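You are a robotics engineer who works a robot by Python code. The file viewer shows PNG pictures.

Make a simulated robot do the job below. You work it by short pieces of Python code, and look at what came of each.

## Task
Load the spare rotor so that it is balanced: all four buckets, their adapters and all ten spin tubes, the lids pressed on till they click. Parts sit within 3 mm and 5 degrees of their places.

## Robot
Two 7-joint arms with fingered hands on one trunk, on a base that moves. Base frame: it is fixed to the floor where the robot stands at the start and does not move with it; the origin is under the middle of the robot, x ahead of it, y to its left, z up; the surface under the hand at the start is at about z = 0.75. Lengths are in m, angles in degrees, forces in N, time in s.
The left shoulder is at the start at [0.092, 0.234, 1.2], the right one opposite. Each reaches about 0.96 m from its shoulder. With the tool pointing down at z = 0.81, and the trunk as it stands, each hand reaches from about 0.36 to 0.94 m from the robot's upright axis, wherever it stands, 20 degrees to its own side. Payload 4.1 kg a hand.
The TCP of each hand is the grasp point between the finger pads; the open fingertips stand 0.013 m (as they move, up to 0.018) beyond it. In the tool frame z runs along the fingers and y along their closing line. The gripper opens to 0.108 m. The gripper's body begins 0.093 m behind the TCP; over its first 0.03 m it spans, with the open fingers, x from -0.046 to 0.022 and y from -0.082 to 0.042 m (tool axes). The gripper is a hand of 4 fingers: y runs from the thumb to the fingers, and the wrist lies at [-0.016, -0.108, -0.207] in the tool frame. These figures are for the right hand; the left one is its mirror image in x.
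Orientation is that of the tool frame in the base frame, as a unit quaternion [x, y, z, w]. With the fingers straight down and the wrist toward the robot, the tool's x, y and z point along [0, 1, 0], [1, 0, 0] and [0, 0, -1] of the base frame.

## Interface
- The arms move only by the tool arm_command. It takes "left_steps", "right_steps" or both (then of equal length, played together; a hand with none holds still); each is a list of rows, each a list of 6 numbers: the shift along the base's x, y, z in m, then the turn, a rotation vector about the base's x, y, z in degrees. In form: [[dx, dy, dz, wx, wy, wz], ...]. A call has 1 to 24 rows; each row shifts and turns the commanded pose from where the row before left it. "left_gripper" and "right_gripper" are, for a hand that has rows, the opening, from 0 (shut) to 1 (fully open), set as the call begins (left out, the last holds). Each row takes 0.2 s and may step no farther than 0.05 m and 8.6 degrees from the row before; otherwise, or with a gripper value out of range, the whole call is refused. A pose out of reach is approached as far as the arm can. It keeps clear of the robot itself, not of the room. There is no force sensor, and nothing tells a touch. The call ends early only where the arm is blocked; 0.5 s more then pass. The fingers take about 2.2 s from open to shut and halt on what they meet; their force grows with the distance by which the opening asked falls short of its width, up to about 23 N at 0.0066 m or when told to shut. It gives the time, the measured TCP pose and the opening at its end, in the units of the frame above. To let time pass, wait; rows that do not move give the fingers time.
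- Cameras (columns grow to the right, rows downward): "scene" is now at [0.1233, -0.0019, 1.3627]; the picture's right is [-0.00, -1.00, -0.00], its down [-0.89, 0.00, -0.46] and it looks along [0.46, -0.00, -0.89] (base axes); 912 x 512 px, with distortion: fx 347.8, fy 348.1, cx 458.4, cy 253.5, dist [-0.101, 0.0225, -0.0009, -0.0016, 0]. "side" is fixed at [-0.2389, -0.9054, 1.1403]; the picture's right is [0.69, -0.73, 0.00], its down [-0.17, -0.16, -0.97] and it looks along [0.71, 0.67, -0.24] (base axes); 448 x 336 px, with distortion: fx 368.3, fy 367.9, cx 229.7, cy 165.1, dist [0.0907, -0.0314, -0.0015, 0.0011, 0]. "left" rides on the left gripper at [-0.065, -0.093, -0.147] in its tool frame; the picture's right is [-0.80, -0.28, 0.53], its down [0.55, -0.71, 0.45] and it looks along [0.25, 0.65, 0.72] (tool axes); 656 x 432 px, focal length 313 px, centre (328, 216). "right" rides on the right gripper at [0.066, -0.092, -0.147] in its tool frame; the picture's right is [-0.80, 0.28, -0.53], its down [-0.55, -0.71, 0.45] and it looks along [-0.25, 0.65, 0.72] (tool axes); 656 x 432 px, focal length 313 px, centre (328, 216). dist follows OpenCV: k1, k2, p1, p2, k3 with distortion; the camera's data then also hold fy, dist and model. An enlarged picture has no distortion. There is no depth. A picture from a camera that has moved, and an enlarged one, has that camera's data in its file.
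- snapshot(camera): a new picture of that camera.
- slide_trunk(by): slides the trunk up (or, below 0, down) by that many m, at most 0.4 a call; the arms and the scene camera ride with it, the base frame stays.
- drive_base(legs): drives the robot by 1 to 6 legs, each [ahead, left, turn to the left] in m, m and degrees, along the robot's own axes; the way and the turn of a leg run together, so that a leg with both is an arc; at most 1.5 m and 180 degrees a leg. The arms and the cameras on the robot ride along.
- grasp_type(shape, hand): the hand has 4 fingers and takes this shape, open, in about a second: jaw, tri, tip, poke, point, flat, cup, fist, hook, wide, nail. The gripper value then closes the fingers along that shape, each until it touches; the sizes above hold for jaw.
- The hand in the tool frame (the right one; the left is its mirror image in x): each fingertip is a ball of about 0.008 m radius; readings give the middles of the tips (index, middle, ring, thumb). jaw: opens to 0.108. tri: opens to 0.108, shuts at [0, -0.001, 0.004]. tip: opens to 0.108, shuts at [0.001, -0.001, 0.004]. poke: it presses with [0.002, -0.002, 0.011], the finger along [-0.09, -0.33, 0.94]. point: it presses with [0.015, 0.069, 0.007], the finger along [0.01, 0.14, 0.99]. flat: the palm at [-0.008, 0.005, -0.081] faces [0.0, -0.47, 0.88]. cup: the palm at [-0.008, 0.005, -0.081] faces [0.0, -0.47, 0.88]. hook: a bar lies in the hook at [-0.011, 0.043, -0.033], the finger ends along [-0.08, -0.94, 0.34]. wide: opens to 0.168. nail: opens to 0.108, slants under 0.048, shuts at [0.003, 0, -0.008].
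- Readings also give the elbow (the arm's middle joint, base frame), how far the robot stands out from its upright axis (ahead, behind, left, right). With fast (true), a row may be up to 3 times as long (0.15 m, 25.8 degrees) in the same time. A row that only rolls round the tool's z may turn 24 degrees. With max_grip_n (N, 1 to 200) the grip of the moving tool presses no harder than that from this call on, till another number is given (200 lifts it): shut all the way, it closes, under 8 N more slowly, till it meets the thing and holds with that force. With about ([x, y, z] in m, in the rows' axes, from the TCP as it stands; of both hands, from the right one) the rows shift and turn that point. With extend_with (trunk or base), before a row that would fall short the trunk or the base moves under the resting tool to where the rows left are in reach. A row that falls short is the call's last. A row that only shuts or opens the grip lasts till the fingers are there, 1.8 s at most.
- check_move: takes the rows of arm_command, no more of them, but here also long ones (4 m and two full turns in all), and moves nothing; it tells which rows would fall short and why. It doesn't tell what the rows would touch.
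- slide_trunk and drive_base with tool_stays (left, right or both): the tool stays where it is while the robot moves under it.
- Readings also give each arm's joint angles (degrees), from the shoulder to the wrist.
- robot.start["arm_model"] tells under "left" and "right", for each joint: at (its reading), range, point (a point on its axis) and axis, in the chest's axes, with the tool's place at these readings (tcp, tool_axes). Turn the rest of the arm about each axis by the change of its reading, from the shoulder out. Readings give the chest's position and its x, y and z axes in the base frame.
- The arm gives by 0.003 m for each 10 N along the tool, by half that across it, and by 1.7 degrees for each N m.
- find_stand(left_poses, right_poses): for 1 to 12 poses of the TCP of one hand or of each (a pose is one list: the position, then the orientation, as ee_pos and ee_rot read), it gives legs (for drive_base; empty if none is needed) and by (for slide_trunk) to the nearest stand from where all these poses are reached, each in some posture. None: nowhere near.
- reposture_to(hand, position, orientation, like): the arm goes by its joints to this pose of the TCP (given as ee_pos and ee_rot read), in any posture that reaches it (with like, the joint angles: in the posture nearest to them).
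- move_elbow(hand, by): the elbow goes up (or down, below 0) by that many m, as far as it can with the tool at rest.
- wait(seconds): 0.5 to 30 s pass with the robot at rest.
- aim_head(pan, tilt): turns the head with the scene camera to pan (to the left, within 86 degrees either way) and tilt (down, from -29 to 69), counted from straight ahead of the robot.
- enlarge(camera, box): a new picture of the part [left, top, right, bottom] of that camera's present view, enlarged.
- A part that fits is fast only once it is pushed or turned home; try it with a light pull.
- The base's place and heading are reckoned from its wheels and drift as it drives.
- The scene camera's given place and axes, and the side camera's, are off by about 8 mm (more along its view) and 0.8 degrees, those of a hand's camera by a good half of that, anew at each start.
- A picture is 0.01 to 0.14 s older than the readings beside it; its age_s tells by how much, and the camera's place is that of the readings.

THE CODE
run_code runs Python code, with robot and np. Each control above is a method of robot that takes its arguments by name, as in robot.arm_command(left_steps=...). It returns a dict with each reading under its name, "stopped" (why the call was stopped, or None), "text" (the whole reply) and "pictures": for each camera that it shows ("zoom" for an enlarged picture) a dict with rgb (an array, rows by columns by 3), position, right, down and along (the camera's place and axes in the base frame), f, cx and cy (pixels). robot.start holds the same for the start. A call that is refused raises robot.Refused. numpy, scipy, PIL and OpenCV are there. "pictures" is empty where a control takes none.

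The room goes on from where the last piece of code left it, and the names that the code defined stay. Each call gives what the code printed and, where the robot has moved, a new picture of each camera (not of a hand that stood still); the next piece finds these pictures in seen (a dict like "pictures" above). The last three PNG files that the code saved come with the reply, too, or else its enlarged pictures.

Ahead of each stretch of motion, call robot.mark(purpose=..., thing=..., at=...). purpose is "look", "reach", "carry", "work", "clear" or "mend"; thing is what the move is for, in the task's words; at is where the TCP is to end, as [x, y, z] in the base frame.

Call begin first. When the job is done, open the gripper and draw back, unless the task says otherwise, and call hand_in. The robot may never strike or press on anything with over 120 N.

Request:
begin()

```text
The code runs in /workdir/runs/start0.
time_s: 0.0
left_ee_pos: [0.6726, 0.0382, 1.0711]
left_ee_rot: [0.707, 0.707, 0.0, -0.001]
left_opening: 0.1076
left_shape: jaw
left_fingertips: [[-0.0089, 0.0612, 0.0041], [0.0097, 0.0619, 0.004], [0.028, 0.0619, 0.0004], [0.0074, -0.0606, 0.0019]]
left_joint angles: [82.0, 41.7, -64.4, 110.7, 55.4, -92.1, 82.4]
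left_elbow: [0.4513, 0.3715, 1.2041]
right_ee_pos: [0.4755, -0.4642, 1.0777]
right_ee_rot: [0.706, 0.708, 0.0, -0.001]
right_opening: 0.1076
right_shape: jaw
right_fingertips: [[0.0083, 0.0615, 0.0036], [-0.0095, 0.0617, 0.0041], [-0.0279, 0.0627, 0.0001], [-0.0075, -0.0603, 0.0018]]
right_joint angles: [2.2, 146.7, -32.0, 135.3, 65.7, -5.2, 70.2]
right_elbow: [0.0873, -0.4625, 1.4945]
trunk travel left (down, up): [-0.688, 0.252]
robot x, y, heading: [0.0026, -0.0004, 0.1]
stands out: [0.755, 0.289, 0.435, 0.544]
chest position: [0.0042, -0.0016, 1.1808]
chest axes: [[1.0, 0.0, -0.0035], [0.0, 1.0, 0.0012], [0.0035, -0.0012, 1.0]]
head pan, tilt: [-0.3, 62.5]
at 0 s; pictures: scene, right, left, side
```

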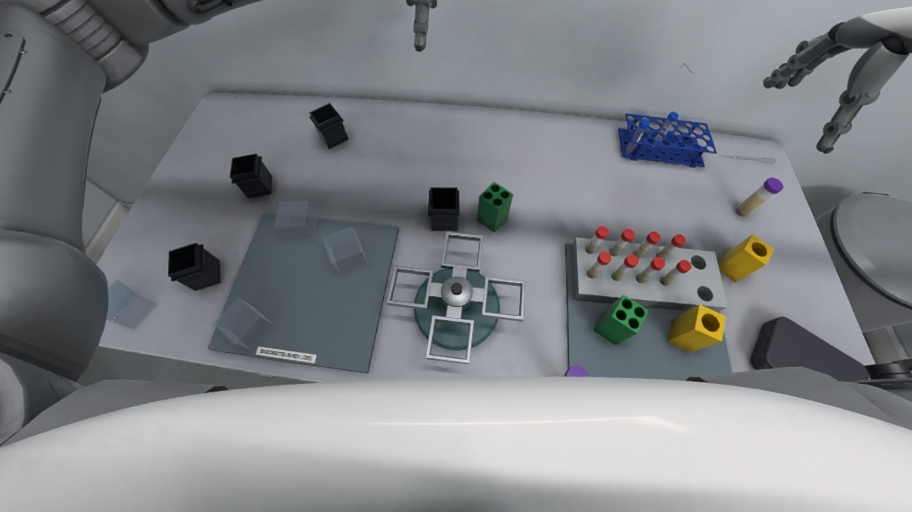

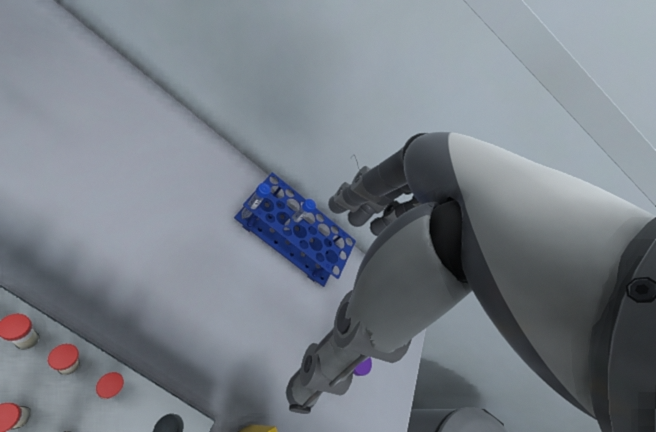

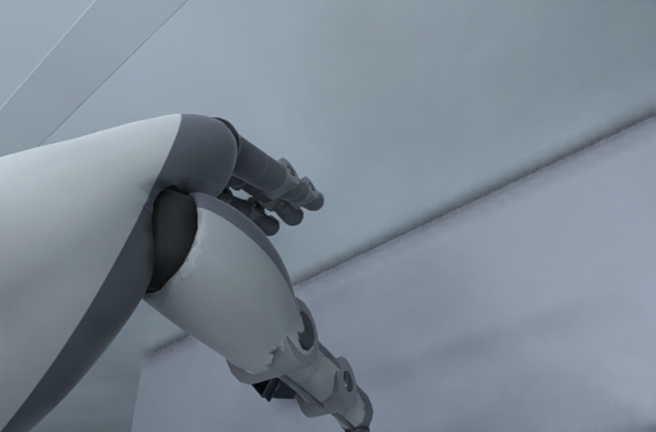

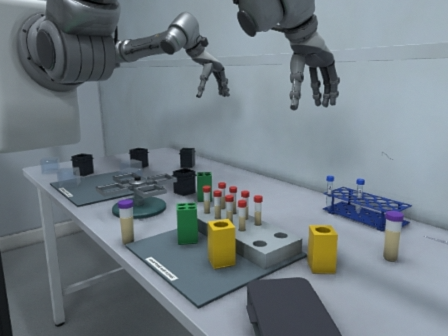

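```python
import os, json
print(os.getcwd(), os.listdir('.'))
print(robot.start.keys())
print(robot.start['text'])
for k,v in robot.start['pictures'].items():
    print(k, {a:(b if a!='rgb' else b.shape) for a,b in v.items()})
print(robot.start['arm_model'])
from PIL import Image
def zoom(cam, box, name):
    r = robot.enlarge(camera=cam, box=box)
    p = r['pictures']['zoom']
    Image.fromarray(p['rgb']).save(name)
    return p
z1 = zoom('scene',[370,170,550,380],'z1.png')
z2 = zoom('scene',[550,160,810,390],'z2.png')
z3 = zoom('scene',[90,90,410,380],'z3.png')
for z in (z1,z2,z3): print({a:(b if a!='rgb' else b.shape) for a,b in z.items()})
```

```text
/workdir/runs/start0 ['now.json', '.link', '.new', '.mark', '.shown', 'printed.txt', 'pics']
dict_keys(['stopped', 'text', 'time_s', 'left_ee_pos', 'left_ee_rot', 'left_opening', 'left_shape', 'left_fingertips', 'left_joint angles', 'left_elbow', 'right_ee_pos', 'right_ee_rot', 'right_opening', 'right_shape', 'right_fingertips', 'right_joint angles', 'right_elbow', 'trunk travel left (down, up)', 'robot x, y, heading', 'stands out', 'chest position', 'chest axes', 'head pan, tilt', 'pictures', 'arm_model'])
time_s: 0.0
left_ee_pos: [0.6726, 0.0382, 1.0711]
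left_ee_rot: [0.707, 0.707, 0.0, -0.001]
left_opening: 0.1076
left_shape: jaw
left_fingertips: [[-0.0089, 0.0612, 0.0041], [0.0097, 0.0619, 0.004], [0.028, 0.0619, 0.0004], [0.0074, -0.0606, 0.0019]]
left_joint angles: [82.0, 41.7, -64.4, 110.7, 55.4, -92.1, 82.4]
left_elbow: [0.4513, 0.3715, 1.2041]
right_ee_pos: [0.4755, -0.4642, 1.0777]
right_ee_rot: [0.706, 0.708, 0.0, -0.001]
right_opening: 0.1076
right_shape: jaw
right_fingertips: [[0.0083, 0.0615, 0.0036], [-0.0095, 0.0617, 0.0041], [-0.0279, 0.0627, 0.0001], [-0.0075, -0.0603, 0.0018]]
right_joint angles: [2.2, 146.7, -32.0, 135.3, 65.7, -5.2, 70.2]
right_elbow: [0.0873, -0.4625, 1.4945]
trunk travel left (down, up): [-0.688, 0.252]
robot x, y, heading: [0.0026, -0.0004, 0.1]
stands out: [0.755, 0.289, 0.435, 0.544]
chest position: [0.0042, -0.0016, 1.1808]
chest axes: [[1.0, 0.0, -0.0035], [0.0, 1.0, 0.0012], [0.0035, -0.0012, 1.0]]
head pan, tilt: [-0.3, 62.5]
scene {'position': array([ 0.1233, -0.0019,  1.3627]), 'right': array([-0.0047, -1.    , -0.0011]), 'down': array([-0.8889,  0.0047, -0.458 ]), 'along': array([ 0.458 , -0.0012, -0.8889]), 'f': 347.8, 'cx': 458.4, 'cy': 253.5, 'fy': 348.1, 'dist': array([-0.101 ,  0.0225, -0.0009, -0.0016,  0.    ]), 'model': 'radial', 'age_s': 0.038, 'rgb': (512, 912, 3)}
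right {'position': array([ 0.3819, -0.3999,  1.2252]), 'right': array([ 0.2829, -0.7986,  0.5312]), 'down': array([-0.7069, -0.5479, -0.4473]), 'along': array([ 0.6483, -0.2489, -0.7195]), 'f': 313.2, 'cx': 328.0, 'cy': 216.0, 'age_s': 0.047, 'rgb': (432, 656, 3)}
left {'position': array([ 0.5817, -0.025 ,  1.2187]), 'right': array([-0.2849, -0.7975, -0.5317]), 'down': array([-0.7067,  0.5496, -0.4456]), 'along': array([ 0.6476,  0.2489, -0.7203]), 'f': 313.2, 'cx': 328.0, 'cy': 216.0, 'age_s': 0.035, 'rgb': (432, 656, 3)}
side {'position': array([-0.2389, -0.9054,  1.1403]), 'right': array([ 0.6859, -0.7277,  0.    ]), 'down': array([-0.174, -0.164, -0.971]), 'along': array([ 0.7066,  0.666 , -0.2391]), 'f': 368.3, 'cx': 229.7, 'cy': 165.1, 'fy': 367.9, 'dist': array([ 0.0907, -0.0314, -0.0015,  0.0011,  0.    ]), 'model': 'radial', 'age_s': 0.048, 'rgb': (336, 448, 3)}
{'left': {'at': [81.95, 41.68, -64.4, 110.7, 55.41, -92.05, 82.4], 'range': [[-66.0, 170.0], [-23.0, 147.0], [-147.0, 147.0], [2.0, 144.0], [-164.0, 164.0], [-115.0, 115.0], [-172.0, 172.0]], 'point': [[0.0659, 0.167, 0.0003], [0.0874, 0.2351, 0.0182], [0.1909, 0.2849, 0.0186], [0.4459, 0.3729, 0.0233], [0.4862, 0.2711, 0.0363], [0.5564, 0.0575, 0.1002], [0.5898, 0.0575, 0.0564]], 'axis': [[0.001, -0.9557, -0.2944], [0.1367, -0.2915, 0.9468], [-0.901, -0.4337, -0.0035], [0.0546, -0.1056, -0.9929], [-0.084, 0.9904, -0.1099], [-0.7881, -0.1335, -0.6009], [-0.6064, 0.0007, 0.7952]], 'slides': [False, False, False, False, False, False, False], 'tcp': [0.6658, 0.0411, -0.1061], 'tool_axes': [[-0.0006, 1.0, -0.0013], [1.0, 0.0006, 0.0058], [0.0058, -0.0013, -1.0]]}, 'right': {'at': [2.23, 146.75, -31.98, 135.29, 65.73, -5.18, 70.24], 'range': [[-66.0, 170.0], [-23.0, 147.0], [-147.0, 147.0], [2.0, 144.0], [-164.0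, 164.0], [-115.0, 115.0], [-172.0, 172.0]], 'point': [[0.0659, -0.1643, 0.0007], [0.0667, -0.2379, 0.0008], [0.0636, -0.3008, 0.0969], [0.0834, -0.4612, 0.313], [0.1685, -0.4741, 0.2441], [0.3582, -0.4772, 0.1076], [0.3915, -0.4773, 0.0638]], 'axis': [[-0.001, -0.955, 0.2966], [-0.9991, -0.0115, -0.0406], [-0.0277, -0.5475, 0.8363], [0.502, 0.7159, 0.4853], [0.6278, 0.0843, -0.7738], [0.7486, -0.3377, 0.5706], [0.606, -0.0007, -0.7955]], 'slides': [False, False, False, False, False, False, False], 'tcp': [0.4675, -0.4612, -0.0988], 'tool_axes': [[0.0002, 1.0, -0.0008], [1.0, -0.0002, 0.0052], [0.0052, -0.0008, -1.0]]}}
{'position': array([ 0.1233, -0.0019,  1.3627]), 'right': array([-0.0047, -1.    , -0.0011]), 'down': array([-0.8889,  0.0047, -0.458 ]), 'along': array([ 0.458 , -0.0012, -0.8889]), 'f': 835.9, 'cx': 451.5, 'cy': 202.9, 'age_s': 0.038, 'rgb': (514, 912, 3)}
{'position': array([ 0.1233, -0.0019,  1.3627]), 'right': array([-0.0047, -1.    , -0.0011]), 'down': array([-0.8889,  0.0047, -0.458 ]), 'along': array([ 0.458 , -0.0012, -0.8889]), 'f': 698.2, 'cx': -31.8, 'cy': 206.9, 'age_s': 0.038, 'rgb': (514, 912, 3)}
{'position': array([ 0.1233, -0.0019,  1.3627]), 'right': array([-0.0047, -1.    , -0.0011]), 'down': array([-0.8889,  0.0047, -0.458 ]), 'along': array([ 0.458 , -0.0012, -0.8889]), 'f': 555.1, 'cx': 820.6, 'cy': 288.9, 'age_s': 0.038, 'rgb': (514, 912, 3)}
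at 0 s; pictures: z1.png, z2.png, z3.png
```

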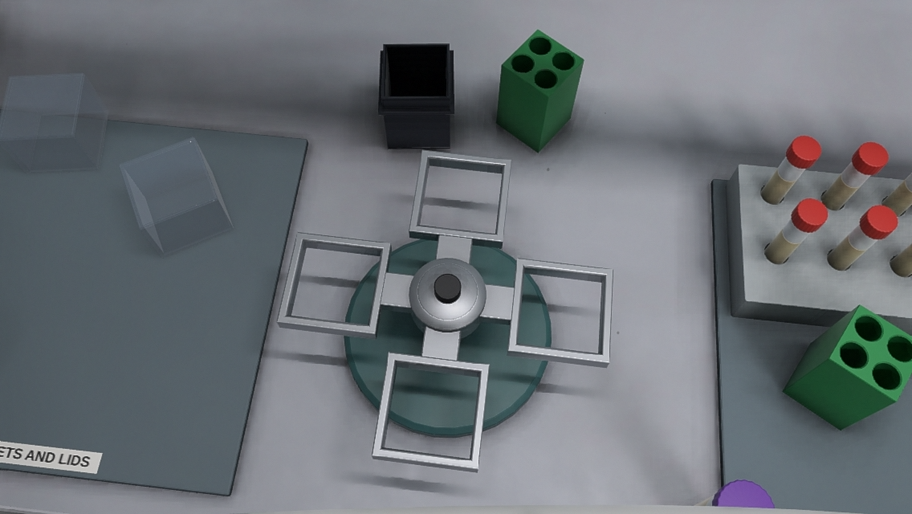

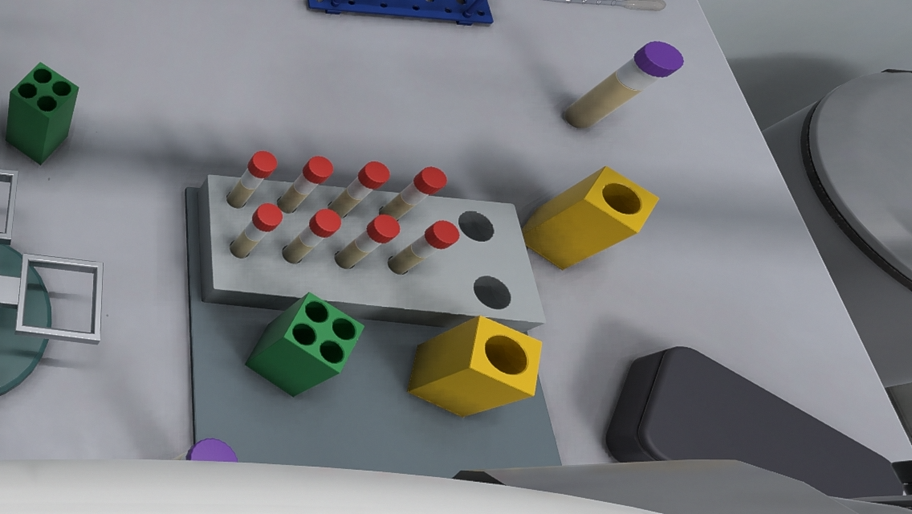

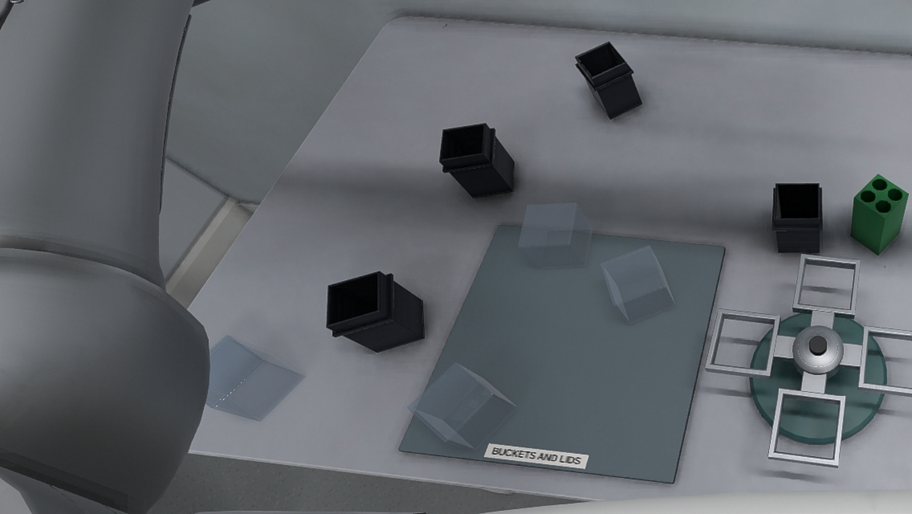

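```python
s1 = zoom('side',[100,160,220,250],'s1.png')
s2 = zoom('side',[165,170,290,280],'s2.png')
s3 = zoom('side',[290,180,420,290],'s3.png')
for z in (s1,s2,s3): print({a:(b if a!='rgb' else b.shape) for a,b in z.items()})
```

```text
{'position': array([-0.2389, -0.9054,  1.1403]), 'right': array([ 0.6859, -0.7277,  0.    ]), 'down': array([-0.174, -0.164, -0.971]), 'along': array([ 0.7066,  0.666 , -0.2391]), 'f': 1365.6, 'cx': 480.0, 'cy': 18.7, 'age_s': 0.048, 'rgb': (333, 448, 3)}
{'position': array([-0.2389, -0.9054,  1.1403]), 'right': array([ 0.6859, -0.7277,  0.    ]), 'down': array([-0.174, -0.164, -0.971]), 'along': array([ 0.7066,  0.666 , -0.2391]), 'f': 1121.5, 'cx': 230.6, 'cy': -15.1, 'age_s': 0.048, 'rgb': (333, 448, 3)}
{'position': array([-0.2389, -0.9054,  1.1403]), 'right': array([ 0.6859, -0.7277,  0.    ]), 'down': array([-0.174, -0.164, -0.971]), 'along': array([ 0.7066,  0.666 , -0.2391]), 'f': 1124.0, 'cx': -150.9, 'cy': -45.0, 'age_s': 0.048, 'rgb': (333, 448, 3)}
at 0 s; pictures: s1.png, s2.png, s3.png
```

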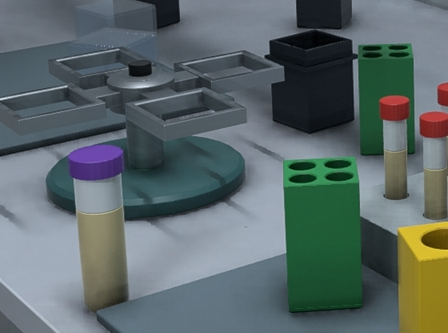

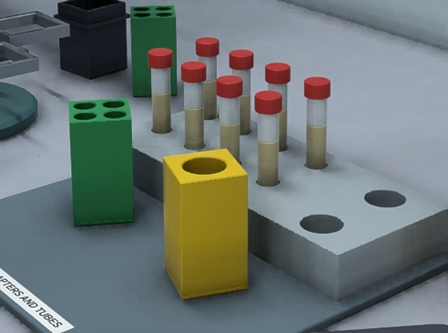

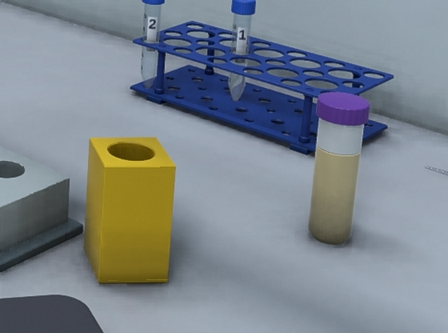

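```python
a1 = zoom('scene',[380,225,540,315],'a1.png')
a2 = zoom('scene',[380,285,540,375],'a2.png')
a3 = zoom('scene',[395,165,547,250],'a3.png')
for z in (a1,a2,a3): print({a:(b if a!='rgb' else b.shape) for a,b in z.items() if a in('f','cx','cy','rgb')})
```

```text
{'f': 1965.5, 'cx': 445.9, 'cy': 162.2, 'rgb': (514, 912, 3)}
{'f': 1935.4, 'cx': 445.9, 'cy': -175.5, 'rgb': (514, 912, 3)}
{'f': 2063.6, 'cx': 378.8, 'cy': 532.9, 'rgb': (514, 912, 3)}
at 0 s; pictures: a1.png, a2.png, a3.png
```

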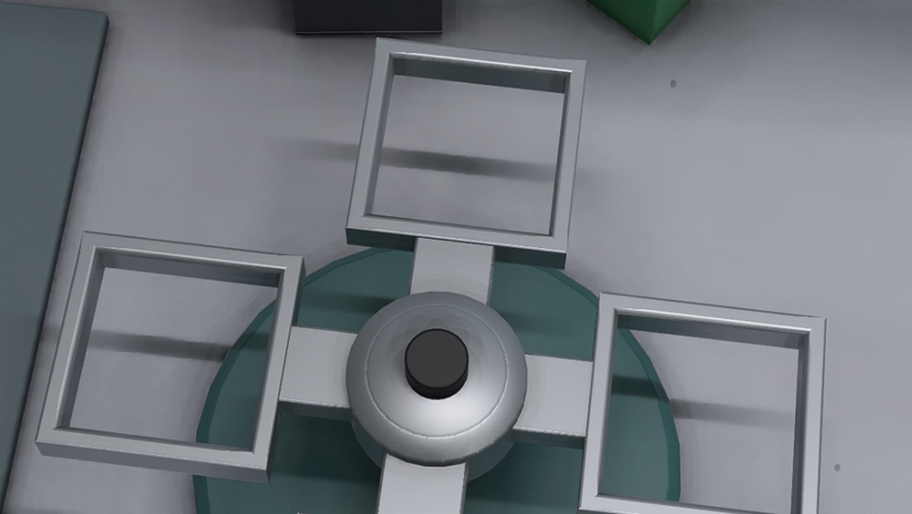

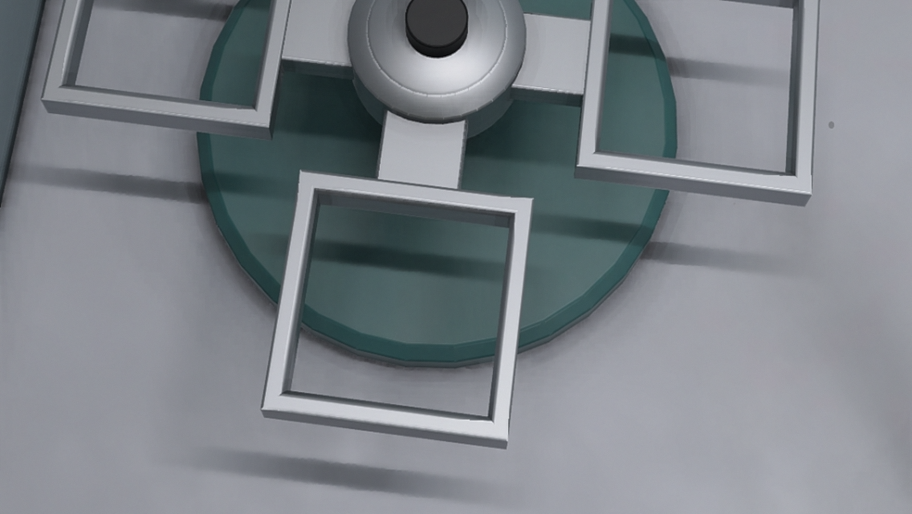

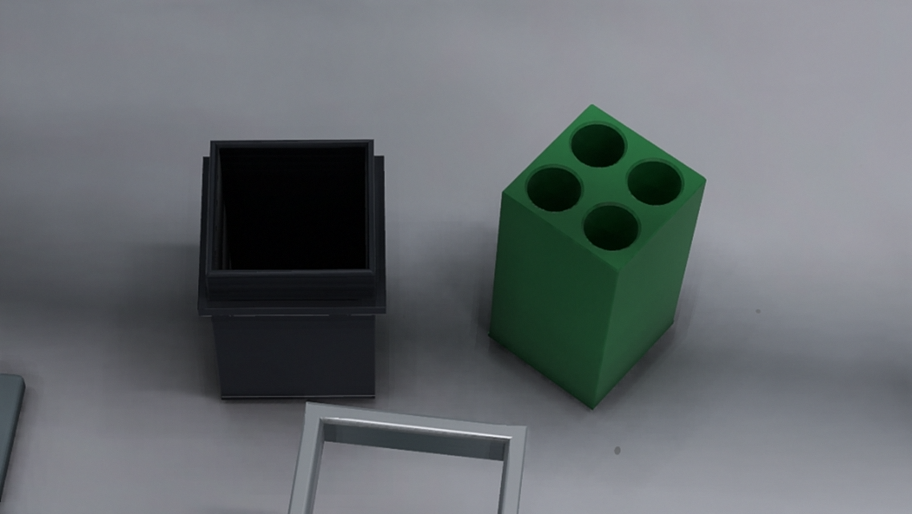

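```python
b1 = zoom('scene',[250,185,402,285],'b1.png')
b2 = zoom('scene',[95,230,275,350],'b2.png')
b3 = zoom('scene',[215,95,375,205],'b3.png')
for z in (b1,b2,b3): print({a:(b if a!='rgb' else b.shape) for a,b in z.items() if a in('f','cx','cy','rgb')})
```

```text
{'f': 1724.7, 'cx': 1131.7, 'cy': 351.5, 'rgb': (514, 912, 3)}
{'f': 1350.2, 'cx': 1598.9, 'cy': 98.2, 'rgb': (514, 912, 3)}
{'f': 1490.7, 'cx': 1191.1, 'cy': 722.8, 'rgb': (514, 912, 3)}
at 0 s; pictures: b1.png, b2.png, b3.png
```

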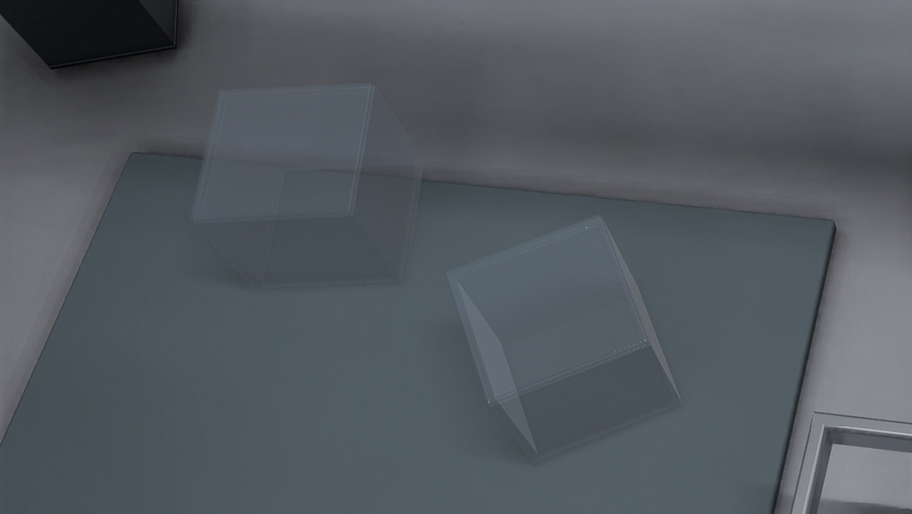

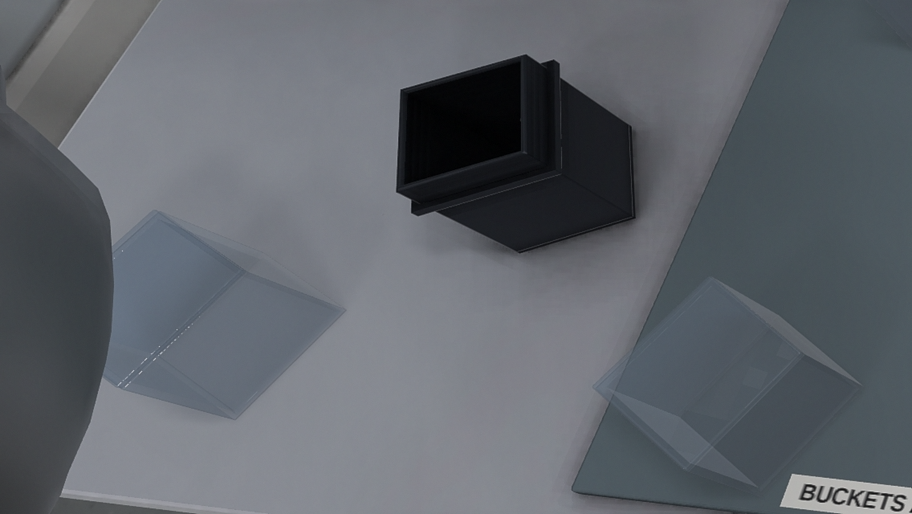

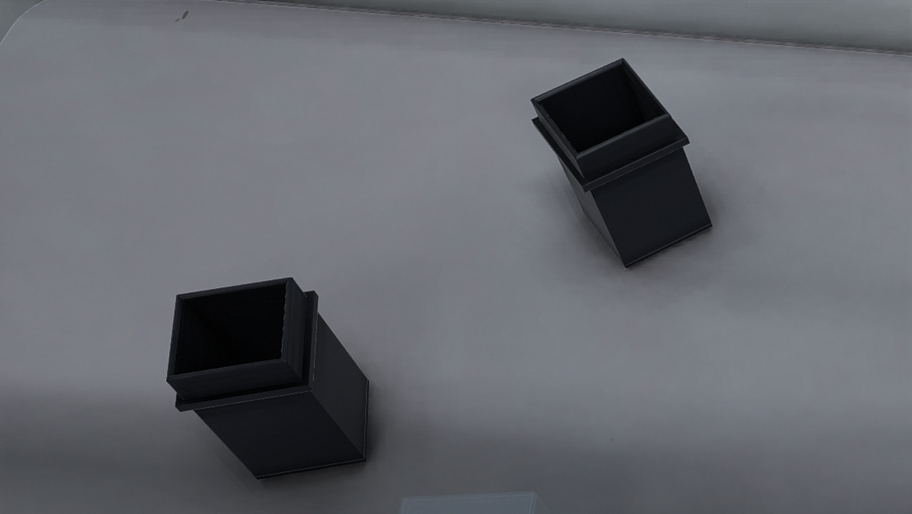

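```python
c1 = zoom('scene',[570,215,730,310],'c1.png')
c2 = zoom('scene',[560,290,740,385],'c2.png')
c3 = zoom('scene',[680,170,830,290],'c3.png')
for z in (c1,c2,c3): print({a:(b if a!='rgb' else b.shape) for a,b in z.items() if a in('f','cx','cy','rgb')})
```

```text
{'f': 1760.8, 'cx': -566.3, 'cy': 206.7, 'rgb': (514, 912, 3)}
{'f': 1558.5, 'cx': -460.7, 'cy': -146.2, 'rgb': (514, 912, 3)}
{'f': 1336.1, 'cx': -788.0, 'cy': 355.7, 'rgb': (514, 912, 3)}
at 0 s; pictures: c1.png, c2.png, c3.png
```

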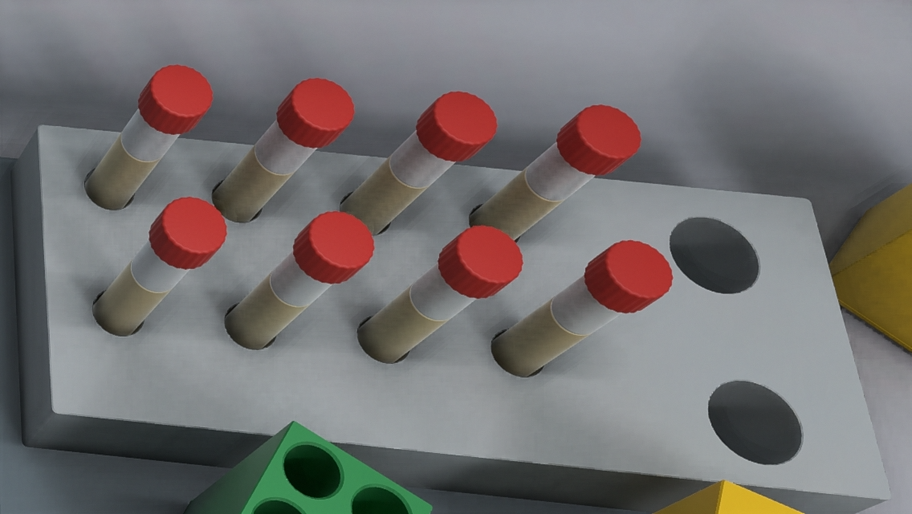

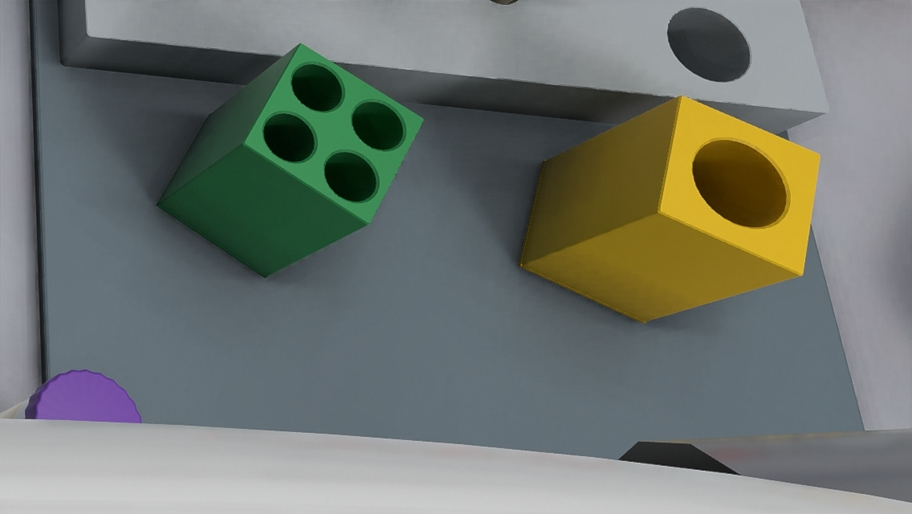

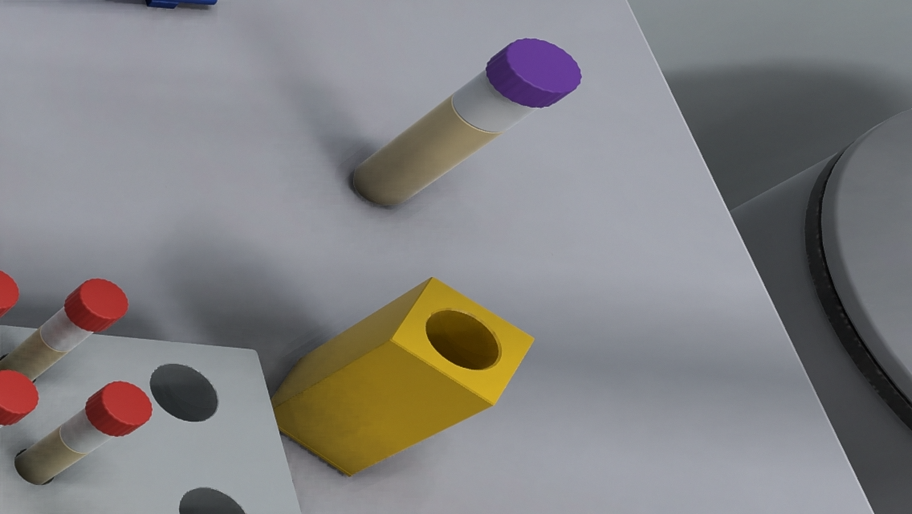

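```python
import cv2
from scipy.spatial.transform import Rotation as Rot
from scipy.optimize import least_squares
np.set_printoptions(precision=4, suppress=True, linewidth=150)
def camR(p): 
    R=np.stack([p['right'],p['down'],p['along']],1).astype(float)
    u,s,vt=np.linalg.svd(R); return u@vt
def ray(p,u,v):
    if 'dist' in p:
        K=np.array([[p['f'],0,p['cx']],[0,p.get('fy',p['f']),p['cy']],[0,0,1]])
        x,y=cv2.undistortPointsIter(np.array([[[u,v]]],float),K,np.array(p['dist']),None,None,(3,100,1e-9)).ravel()
    else:
        x=(u-p['cx'])/p['f']; y=(v-p['cy'])/p['f']
    d=camR(p)@np.array([x,y,1.]); return d/np.linalg.norm(d)
def onz(p,u,v,z):
    d=ray(p,u,v); o=np.array(p['position']); return o+d*(z-o[2])/d[2]
def proj(p,P):
    P=np.atleast_2d(P); c=(P-np.array(p['position']))@camR(p)
    x=c[:,0]/c[:,2]; y=c[:,1]/c[:,2]
    if 'dist' in p:
        k1,k2,p1,p2,k3=p['dist']; r2=x*x+y*y; s=1+k1*r2+k2*r2*r2+k3*r2**3
        x,y=x*s+2*p1*x*y+p2*(r2+2*x*x), y*s+p1*(r2+2*y*y)+2*p2*x*y
    return np.stack([x*p['f']+p['cx'], y*p.get('fy',p['f'])+p['cy']],1)
def tri(obs):
    A=np.zeros((3,3)); b=np.zeros(3)
    for p,u,v in obs:
        d=ray(p,u,v); M=np.eye(3)-np.outer(d,d); A+=M; b+=M@np.array(p['position'])
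    P=np.linalg.solve(A,b)
    return P,[np.linalg.norm(np.cross(P-np.array(p['position']),ray(p,u,v))) for p,u,v in obs]
def height(p,ub,vb,ut,vt,z0=0.75):
    B=onz(p,ub,vb,z0); d=ray(p,ut,vt); o=np.array(p['position'])
    t=np.dot((B-o)[:2],d[:2])/np.dot(d[:2],d[:2]); T=o+t*d
    return B,T
# bucket 1 (a3)
print('bucket', height(a3,221,398,206,275), height(a3,375,398,375,275))
print('green', height(a3,593,408,617,270), height(a3,489,336,503,192), height(a3,674,322,706,180))
print('green2', height(c2,157,205,245,144), height(c2,265,277,370,223))
print('yellow', height(c2,521,265,659,211), height(c2,644,323,803,275))
print('lid', height(b1,536,463,489,405), height(b1,684,403,652,342))
# triangulate
print(tri([(a1,437,357),(s1,140,64)]))
print(tri([(c3,534,66),(s3,342,100)]))
print(tri([(c3,461,339),(s3,131,151)]))
print(tri([(c2,740,183),(s2,205,165)]))
print(tri([(c1,628,271),(s2,268,96)]))
print(tri([(c1,176,93),(s2,207,42)]))
```

```text
bucket (array([0.4917, 0.0516, 0.75  ]), array([0.4918, 0.0511, 0.8246])) (array([ 0.4914, -0.0017,  0.75  ]), array([ 0.4914, -0.0019,  0.8247]))
green (array([ 0.487 , -0.0768,  0.75  ]), array([ 0.4871, -0.0766,  0.8332])) (array([ 0.5166, -0.0418,  0.75  ]), array([ 0.5165, -0.0423,  0.8337])) (array([ 0.5221, -0.1072,  0.75  ]), array([ 0.5221, -0.107 ,  0.832 ]))
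green2 (array([ 0.2812, -0.2466,  0.75  ]), array([ 0.2804, -0.2471,  0.8352])) (array([ 0.2529, -0.2833,  0.75  ]), array([ 0.2526, -0.2834,  0.8357]))
yellow (array([ 0.257 , -0.3838,  0.75  ]), array([ 0.2567, -0.3839,  0.8339])) (array([ 0.2348, -0.4244,  0.75  ]), array([ 0.2348, -0.4244,  0.8345]))
lid (array([0.3917, 0.228 , 0.75  ]), array([0.3913, 0.2285, 0.803 ])) (array([0.4171, 0.1736, 0.75  ]), array([0.4172, 0.1734, 0.8016]))
(array([ 0.3288, -0.0006,  0.8483]), [np.float64(0.0018678750850616634), np.float64(0.0018678750850617389)])
(array([ 0.5433, -0.6462,  0.85  ]), [np.float64(0.0009573153483109093), np.float64(0.0009573153483107995)])
(array([ 0.4014, -0.5624,  0.8326]), [np.float64(0.0005587573342290277), np.float64(0.0005587573342287074)])
(array([ 0.2637, -0.4086,  0.8414]), [np.float64(0.0005839325156456107), np.float64(0.0005839325156457206)])
(array([ 0.3587, -0.3801,  0.8585]), [np.float64(0.0004711736957577954), np.float64(0.0004711736957578722)])
(array([ 0.4251, -0.2504,  0.859 ]), [np.float64(0.0009824709912245998), np.float64(0.0009824709912247458)])
at 0 s; pictures: none, as the robot has not moved
```

```python
S0=robot.start
sc0=S0['pictures']['scene']
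AM=S0['arm_model']
def fk(side,q):
    m=AM[side]; R=np.eye(3); t=np.zeros(3); pts=[]; axs=[]
    for i in range(7):
        a=np.array(m['axis'][i]); a=a/np.linalg.norm(a); p=np.array(m['point'][i])
        pts.append(R@p+t); axs.append(R@a)
        Ri=Rot.from_rotvec(a*np.radians(q[i]-m['at'][i])).as_matrix()
        t=R@(p-Ri@p)+t; R=R@Ri
    return R@np.array(m['tcp'])+t, R@np.array(m['tool_axes']).T, np.array(pts), np.array(axs)
def Rdown(yaw):
    return Rot.from_euler('z',yaw,degrees=True).as_matrix()@np.array([[0,1,0],[1,0,0],[0,0,-1.]])
def ik(side,P,R,chest,q0=None,margin=3,it=80):
    m=AM[side]; lo=np.array(m['range'])[:,0]+margin; hi=np.array(m['range'])[:,1]-margin
    q=np.clip(np.array(q0 if q0 is not None else m['at'],float),lo,hi); Pc=np.array(P)-chest
    for k in range(it):
        p,Rr,pts,axs=fk(side,q)
        e=np.r_[Pc-p,0.3*Rot.from_matrix(R@Rr.T).as_rotvec()]
        if np.linalg.norm(e)<2e-4: break
        J=np.vstack([np.cross(axs,p-pts).T,0.3*axs.T])
        free=np.ones(7,bool)
        for _ in range(3):
            Jf=J*free; dq=Jf.T@np.linalg.solve(Jf@Jf.T+1e-4*np.eye(6),e)
            bad=((q<=lo)&(dq<0))|((q>=hi)&(dq>0))
            if not bad.any(): break
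            free&=~bad
        dq=np.degrees(dq); dq*=min(1,15/np.abs(dq).max()); q=np.clip(q+dq,lo,hi)
    return q,np.linalg.norm(e),pts[3]+chest
def sq(p,corners,z):
    P=np.array([onz(p,u,v,z) for u,v in corners]); c=P.mean(0)
    e=np.roll(P,-1,0)-P
    ang=np.degrees(np.angle(np.mean(np.exp(4j*np.arctan2(e[:,1],e[:,0]))))/4)
    return c,round(ang,1),np.linalg.norm(e,axis=1)
print('B1',sq(a3,[(210,141),(374,139),(375,275),(206,275)],0.8246))
print('B2',sq(b2,[(400,89),(527,54),(526,154),(396,192)],0.8246))
print('B3',sq(b3,[(176,295),(292,277),(284,361),(166,379)],0.8246))
print('B4',sq(b3,[(530,99),(623,58),(669,114),(577,157)],0.8246))
print('L1',sq(b1,[(446,273),(601,214),(652,342),(489,405)],0.803))
print('L2',sq(b1,[(219,91),(375,84),(355,213),(191,221)],0.803))
print('L3',sq(b2,[(712,276),(803,354),(687,470),(593,387)],0.803))
print('L4',[onz(b2,u,v,0.803) for u,v in [(158,209),(245,271),(118,388)]])
print('G1',sq(a3,[(592,104),(706,180),(617,270),(503,192)],0.833))
print('G2',sq(c2,[(301,43),(424,119),(370,223),(245,144)],0.836))
print('Y1',sq(c2,[(680,96),(821,155),(803,275),(659,211)],0.836))
print('Y2',sq(c3,[(432,277),(535,339),(494,405),(391,341)],0.833))
for zf in (0.825,0.83):
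  print('Ffar',sq(a1,[(377,38),(587,60),(567,251),(346,228)],zf))
  print('Fleft',sq(a1,[(83,232),(304,257),(268,469),(36,441)],zf))
  print('Fnear',sq(a2,[(301,171),(533,199),(507,441),(262,408)],zf))
print('P2',onz(c2,84,417,0.85))
print(tri([(c2,84,417),(s1,96,151)]))
print(tri([(a2,507,441),(s1,20,120)]))
```

```text
B1 (array([0.5181, 0.0248, 0.8246]), np.float64(0.2), array([0.0533, 0.0532, 0.053 , 0.0524]))
B2 (array([0.3917, 0.5029, 0.8246]), np.float64(19.6), array([0.0538, 0.0534, 0.053 , 0.0538]))
B3 (array([0.6124, 0.449 , 0.8246]), np.float64(11.7), array([0.0534, 0.053 , 0.0526, 0.0524]))
B4 (array([0.7601, 0.3009, 0.8246]), np.float64(36.3), array([0.0528, 0.0523, 0.0518, 0.053 ]))
L1 (array([0.4314, 0.2136, 0.803 ]), np.float64(24.9), array([0.0602, 0.061 , 0.061 , 0.0603]))
L2 (array([0.5011, 0.3258, 0.803 ]), np.float64(3.3), array([0.0612, 0.0603, 0.0617, 0.0604]))
L3 (array([0.2844, 0.3783, 0.803 ]), np.float64(-35.4), array([0.0604, 0.0595, 0.0608, 0.0605]))
L4 [array([0.3593, 0.6431, 0.803 ]), array([0.3297, 0.5907, 0.803 ]), array([0.2779, 0.6206, 0.803 ])]
G1 (array([ 0.5194, -0.0745,  0.833 ]), np.float64(-41.2), array([0.0461, 0.0455, 0.0454, 0.0459]))
G2 (array([ 0.2847, -0.2789,  0.836 ]), np.float64(-37.4), array([0.0462, 0.0458, 0.0458, 0.0463]))
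Y1 (array([ 0.2657, -0.4134,  0.836 ]), np.float64(-27.6), array([0.0467, 0.0462, 0.0462, 0.0457]))
Y2 (array([ 0.4013, -0.5632,  0.833 ]), np.float64(-44.9), array([0.0459, 0.0462, 0.0452, 0.0463]))
Ffar (array([ 0.4074, -0.0099,  0.825 ]), np.float64(-7.2), array([0.067 , 0.0669, 0.0671, 0.0674]))
Fleft (array([0.3398, 0.0778, 0.825 ]), np.float64(-7.3), array([0.0676, 0.0668, 0.0674, 0.0667]))
Fnear (array([0.2517, 0.0106, 0.825 ]), np.float64(-7.5), array([0.0667, 0.067 , 0.0667, 0.0666]))
Ffar (array([ 0.4048, -0.0098,  0.83  ]), np.float64(-7.2), array([0.0664, 0.0663, 0.0665, 0.0667]))
Fleft (array([0.3377, 0.0771, 0.83  ]), np.float64(-7.3), array([0.067 , 0.0662, 0.0668, 0.0661]))
Fnear (array([0.2505, 0.0105, 0.83  ]), np.float64(-7.5), array([0.0661, 0.0664, 0.0661, 0.0659]))
P2 [ 0.189  -0.1715  0.85  ]
(array([ 0.1885, -0.1703,  0.8538]), [np.float64(3.104971576792194e-05), np.float64(3.104971576788014e-05)])
(array([ 0.2148, -0.0188,  0.8334]), [np.float64(0.0023128132125384768), np.float64(0.002312813212538448)])
at 0 s; pictures: none, as the robot has not moved
```

```python
rng=np.random.default_rng(0)
def reach(side,P,yaw,chest,n=6):
    best=None
    for k in range(n):
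        m=AM[side]; r=np.array(m['range'])
        q0=None if k==0 else rng.uniform(r[:,0],r[:,1])
        q,e,el=ik(side,P,Rdown(yaw),chest,q0,margin=6,it=60)
        if e<5e-4: return True
    return False
T={'left':{'B1':(0.518,0.025,0.82),'B2':(0.392,0.503,0.82),'B3':(0.612,0.449,0.82),'B4':(0.76,0.301,0.82),'L3':(0.284,0.378,0.79),'L4':(0.319,0.632,0.79),'Fn':(0.25,0.01,0.85),'Fnh':(0.25,0.01,0.96),'Fr':(0.318,-0.077,0.85),'Ff':(0.405,-0.01,0.85)},
   'right':{'G1':(0.519,-0.075,0.82),'G2':(0.285,-0.279,0.82),'Y2':(0.4,-0.563,0.82),'P1':(0.543,-0.646,0.84),'P2':(0.189,-0.171,0.84),'Fn':(0.25,0.01,0.85),'Fnh':(0.25,0.01,0.98),'Fl':(0.338,0.077,0.85),'Flh':(0.338,0.077,0.98)}}
yaws=list(range(-120,121,30))
print(yaws)
for back,dz in [(0.12,0.0),(0.18,0.0),(0.18,0.08)]:
    chest=np.array([0.0042-back,0,1.1808+dz]); print('--',back,dz)
    for side in T:
        for k,P in T[side].items():
            print(side,k.ljust(4),''.join('#' if reach(side,P,y,chest,4) else '.' for y in yaws))
```

```text
[-120, -90, -60, -30, 0, 30, 60, 90, 120]
-- 0.12 0.0
left B1   ########.
left B2   #########
left B3   ..#######
left B4   ....##...
code7:29: RuntimeWarning: divide by zero encountered in scalar divide
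  dq=np.degrees(dq); dq*=min(1,15/np.abs(dq).max()); q=np.clip(q+dq,lo,hi)
left L3   #######..
left L4   #########
left Fn   ##.#..#.#
left Fnh  ###...###
left Fr   ######..#
left Ff   ######.##
right G1   #.###.##.
right G2   #.#...###
right Y2   ########.
right P1   ######...
right P2   ###.....#
right Fn   #..###.##
right Fnh  .......##
right Fl   #...#####
right Flh  .#..#.###
-- 0.18 0.0
left B1   ########.
left B2   #########
left B3   ...#####.
left B4   .........
left L3   ########.
left L4   #########
left Fn   #########
left Fnh  ##.#...##
left Fr   #########
left Ff   ########.
right G1   ###.#####
right G2   ..##.####
right Y2   #########
right P1   .#.##....
right P2   ##.....##
right Fn   ##.######
right Fnh  ##.#.###.
right Fl   .#######.
right Flh  ......###
-- 0.18 0.08
left B1   .#######.
left B2   #########
left B3   ...####..
left B4   .........
left L3   #########
left L4   .########
left Fn   ######.##
left Fnh  ####.###.
left Fr   #######.#
left Ff   #######..
right G1   .###.####
right G2   ########.
right Y2   #######..
right P1   .####....
right P2   ..#...###
right Fn   ..#.####.
right Fnh  #...#..##
right Fl   ####.####
right Flh  #.#..####
at 0 s; pictures: none, as the robot has not moved
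```

```python
def pose(P,yaw): return list(map(float,P))+Rot.from_matrix(Rdown(yaw)).as_quat().tolist()
def fs(**k):
    try:
        r=robot.find_stand(**k); print(r['text'][:400])
    except robot.Refused as e: print('refused',e)
B4=(0.76,0.301,0.82)
fs(left_poses=[pose(B4,36.3)])
fs(left_poses=[pose(B4,-53.7)])
Fn=(0.25,0.01);Fl=(0.338,0.077);Fr=(0.318,-0.077);Ff=(0.405,-0.01)
for y in (-7.3,-97.3):
    print(y)
    fs(left_poses=[pose((*F,z),y) for F in (Fn,Fl,Fr,Ff) for z in (0.84,0.95)])
for y in (-7.3,40,82.7):
    print(y)
    fs(right_poses=[pose((*F,z),y) for F in (Fn,Fl,Fr,Ff) for z in (0.84,0.98)])
for y in (0,45,90):
    print('P2',y)
    fs(right_poses=[pose((0.189,-0.171,z),y) for z in (0.84,0.95)])
fs(left_poses=[pose(B4,36.3),pose((*Fn,0.84),-97.3),pose((*Fn,0.95),-97.3)],right_poses=[pose((0.189,-0.171,0.85),90),pose((0.543,-0.646,0.85),0)])
```

```text
legs: []
by: -0.1
legs: [[0.075, 0.075, 0.0]]
by: 0.0
-7.3
legs: [[-0.075, 0.075, 0.0]]
by: 0.0
-97.3
legs: []
by: 0.0
-7.3
legs: [[-0.075, -0.075, 0.0]]
by: 0.0
40
legs: [[-0.075, -0.075, 0.0]]
by: 0.0
82.7
legs: []
by: 0.1
P2 0
legs: [[0.075, 0.0, 0.0]]
by: 0.2
P2 45
legs: [[-0.15, 0.075, 0.0]]
by: 0.0
P2 90
legs: []
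by: 0.2
legs: [[0.15, -0.075, 0.0]]
by: 0.2
at 0 s; pictures: scene, side
```

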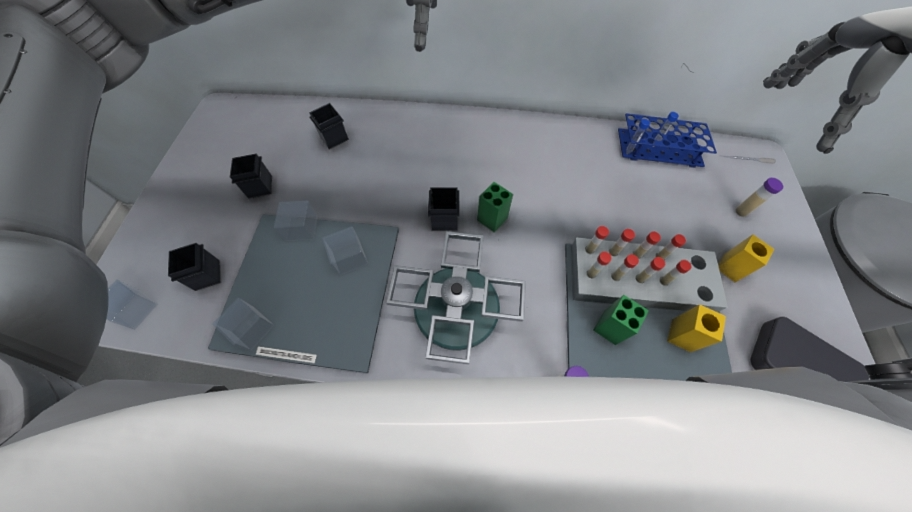

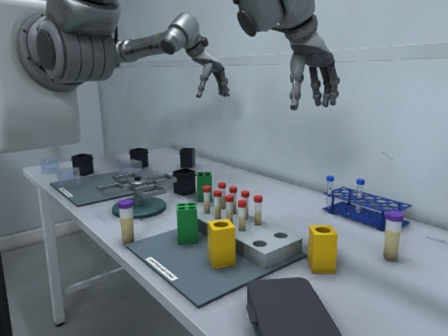

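```python
import time, pickle
def mosaic(cam, box=None, mag=6, base=None):
    """undistorted virtual picture, stitched from enlarged tiles"""
    b=base or robot.snapshot(camera=cam)['pictures'][cam]
    H,W=b['rgb'].shape[:2]
    if box is None: box=[0,0,W,H]
    tw,th=W/mag,H/mag
    nx=max(1,int(np.ceil((box[2]-box[0]-tw*0.1)/(tw*0.9)))); ny=max(1,int(np.ceil((box[3]-box[1]-th*0.1)/(th*0.9))))
    tiles=[]
    for x in np.linspace(box[0],box[2]-tw,nx):
        for y in np.linspace(box[1],box[3]-th,ny):
            bb=[int(max(0,round(x))),int(max(0,round(y))),int(min(W,round(x+tw))),int(min(H,round(y+th)))]
            tiles.append(robot.enlarge(camera=cam,box=bb)['pictures']['zoom'])
    F=float(np.round(b['f']*mag))
    x0=min(-t['cx']/t['f'] for t in tiles); x1=max((t['rgb'].shape[1]-t['cx'])/t['f'] for t in tiles)
    y0=min(-t['cy']/t['f'] for t in tiles); y1=max((t['rgb'].shape[0]-t['cy'])/t['f'] for t in tiles)
    cx,cy=-np.floor(x0*F),-np.floor(y0*F); Wm,Hm=int(x1*F+cx),int(y1*F+cy)
    acc=np.zeros((Hm,Wm,3),np.float32); wt=np.zeros((Hm,Wm),np.float32)
    for t in tiles:
        h,w=t['rgb'].shape[:2]; s=F/t['f']
        ox=cx-t['cx']*s+0.5*s-0.5; oy=cy-t['cy']*s+0.5*s-0.5
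        X0,Y0=max(0,int(ox)-2),max(0,int(oy)-2); X1,Y1=min(Wm,int(ox+w*s)+3),min(Hm,int(oy+h*s)+3)
        M=np.array([[s,0,ox-X0],[0,s,oy-Y0]])
        ww=np.minimum.outer(np.minimum(np.arange(h),np.arange(h)[::-1]),np.minimum(np.arange(w),np.arange(w)[::-1])).astype(np.float32)**2
        im=cv2.warpAffine(t['rgb'].astype(np.float32),M,(X1-X0,Y1-Y0),flags=cv2.INTER_CUBIC,borderMode=cv2.BORDER_REPLICATE)
        w2=cv2.warpAffine(ww,M,(X1-X0,Y1-Y0))
        acc[Y0:Y1,X0:X1]+=im*w2[...,None]; wt[Y0:Y1,X0:X1]+=w2
    rgb=np.clip(acc/np.maximum(wt,1e-6)[...,None],0,255).astype(np.uint8)
    # cx, cy in array-index convention
    return dict(rgb=rgb,position=np.array(b['position']),right=b['right'],down=b['down'],along=b['along'],f=F,cx=cx-0.5,cy=cy-0.5,cam=cam)
t=time.time()
M0=mosaic('scene',[80,0,860,400]); print(time.time()-t, M0['rgb'].shape)
Ms0=mosaic('side',[20,0,448,336]); print(time.time()-t, Ms0['rgb'].shape)
r=robot.snapshot(camera='scene'); print(r['text'])
Image.fromarray(M0['rgb']).resize((M0['rgb'].shape[1]//4,M0['rgb'].shape[0]//4)).save('m0.png')
Image.fromarray(Ms0['rgb']).resize((Ms0['rgb'].shape[1]//2,Ms0['rgb'].shape[0]//2)).save('ms0.png')
```

```text
45.9304416179657 (2733, 5279, 3)
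72.82993125915527 (1986, 2522, 3)
taken
at 0 s; pictures: m0.png, ms0.png
```

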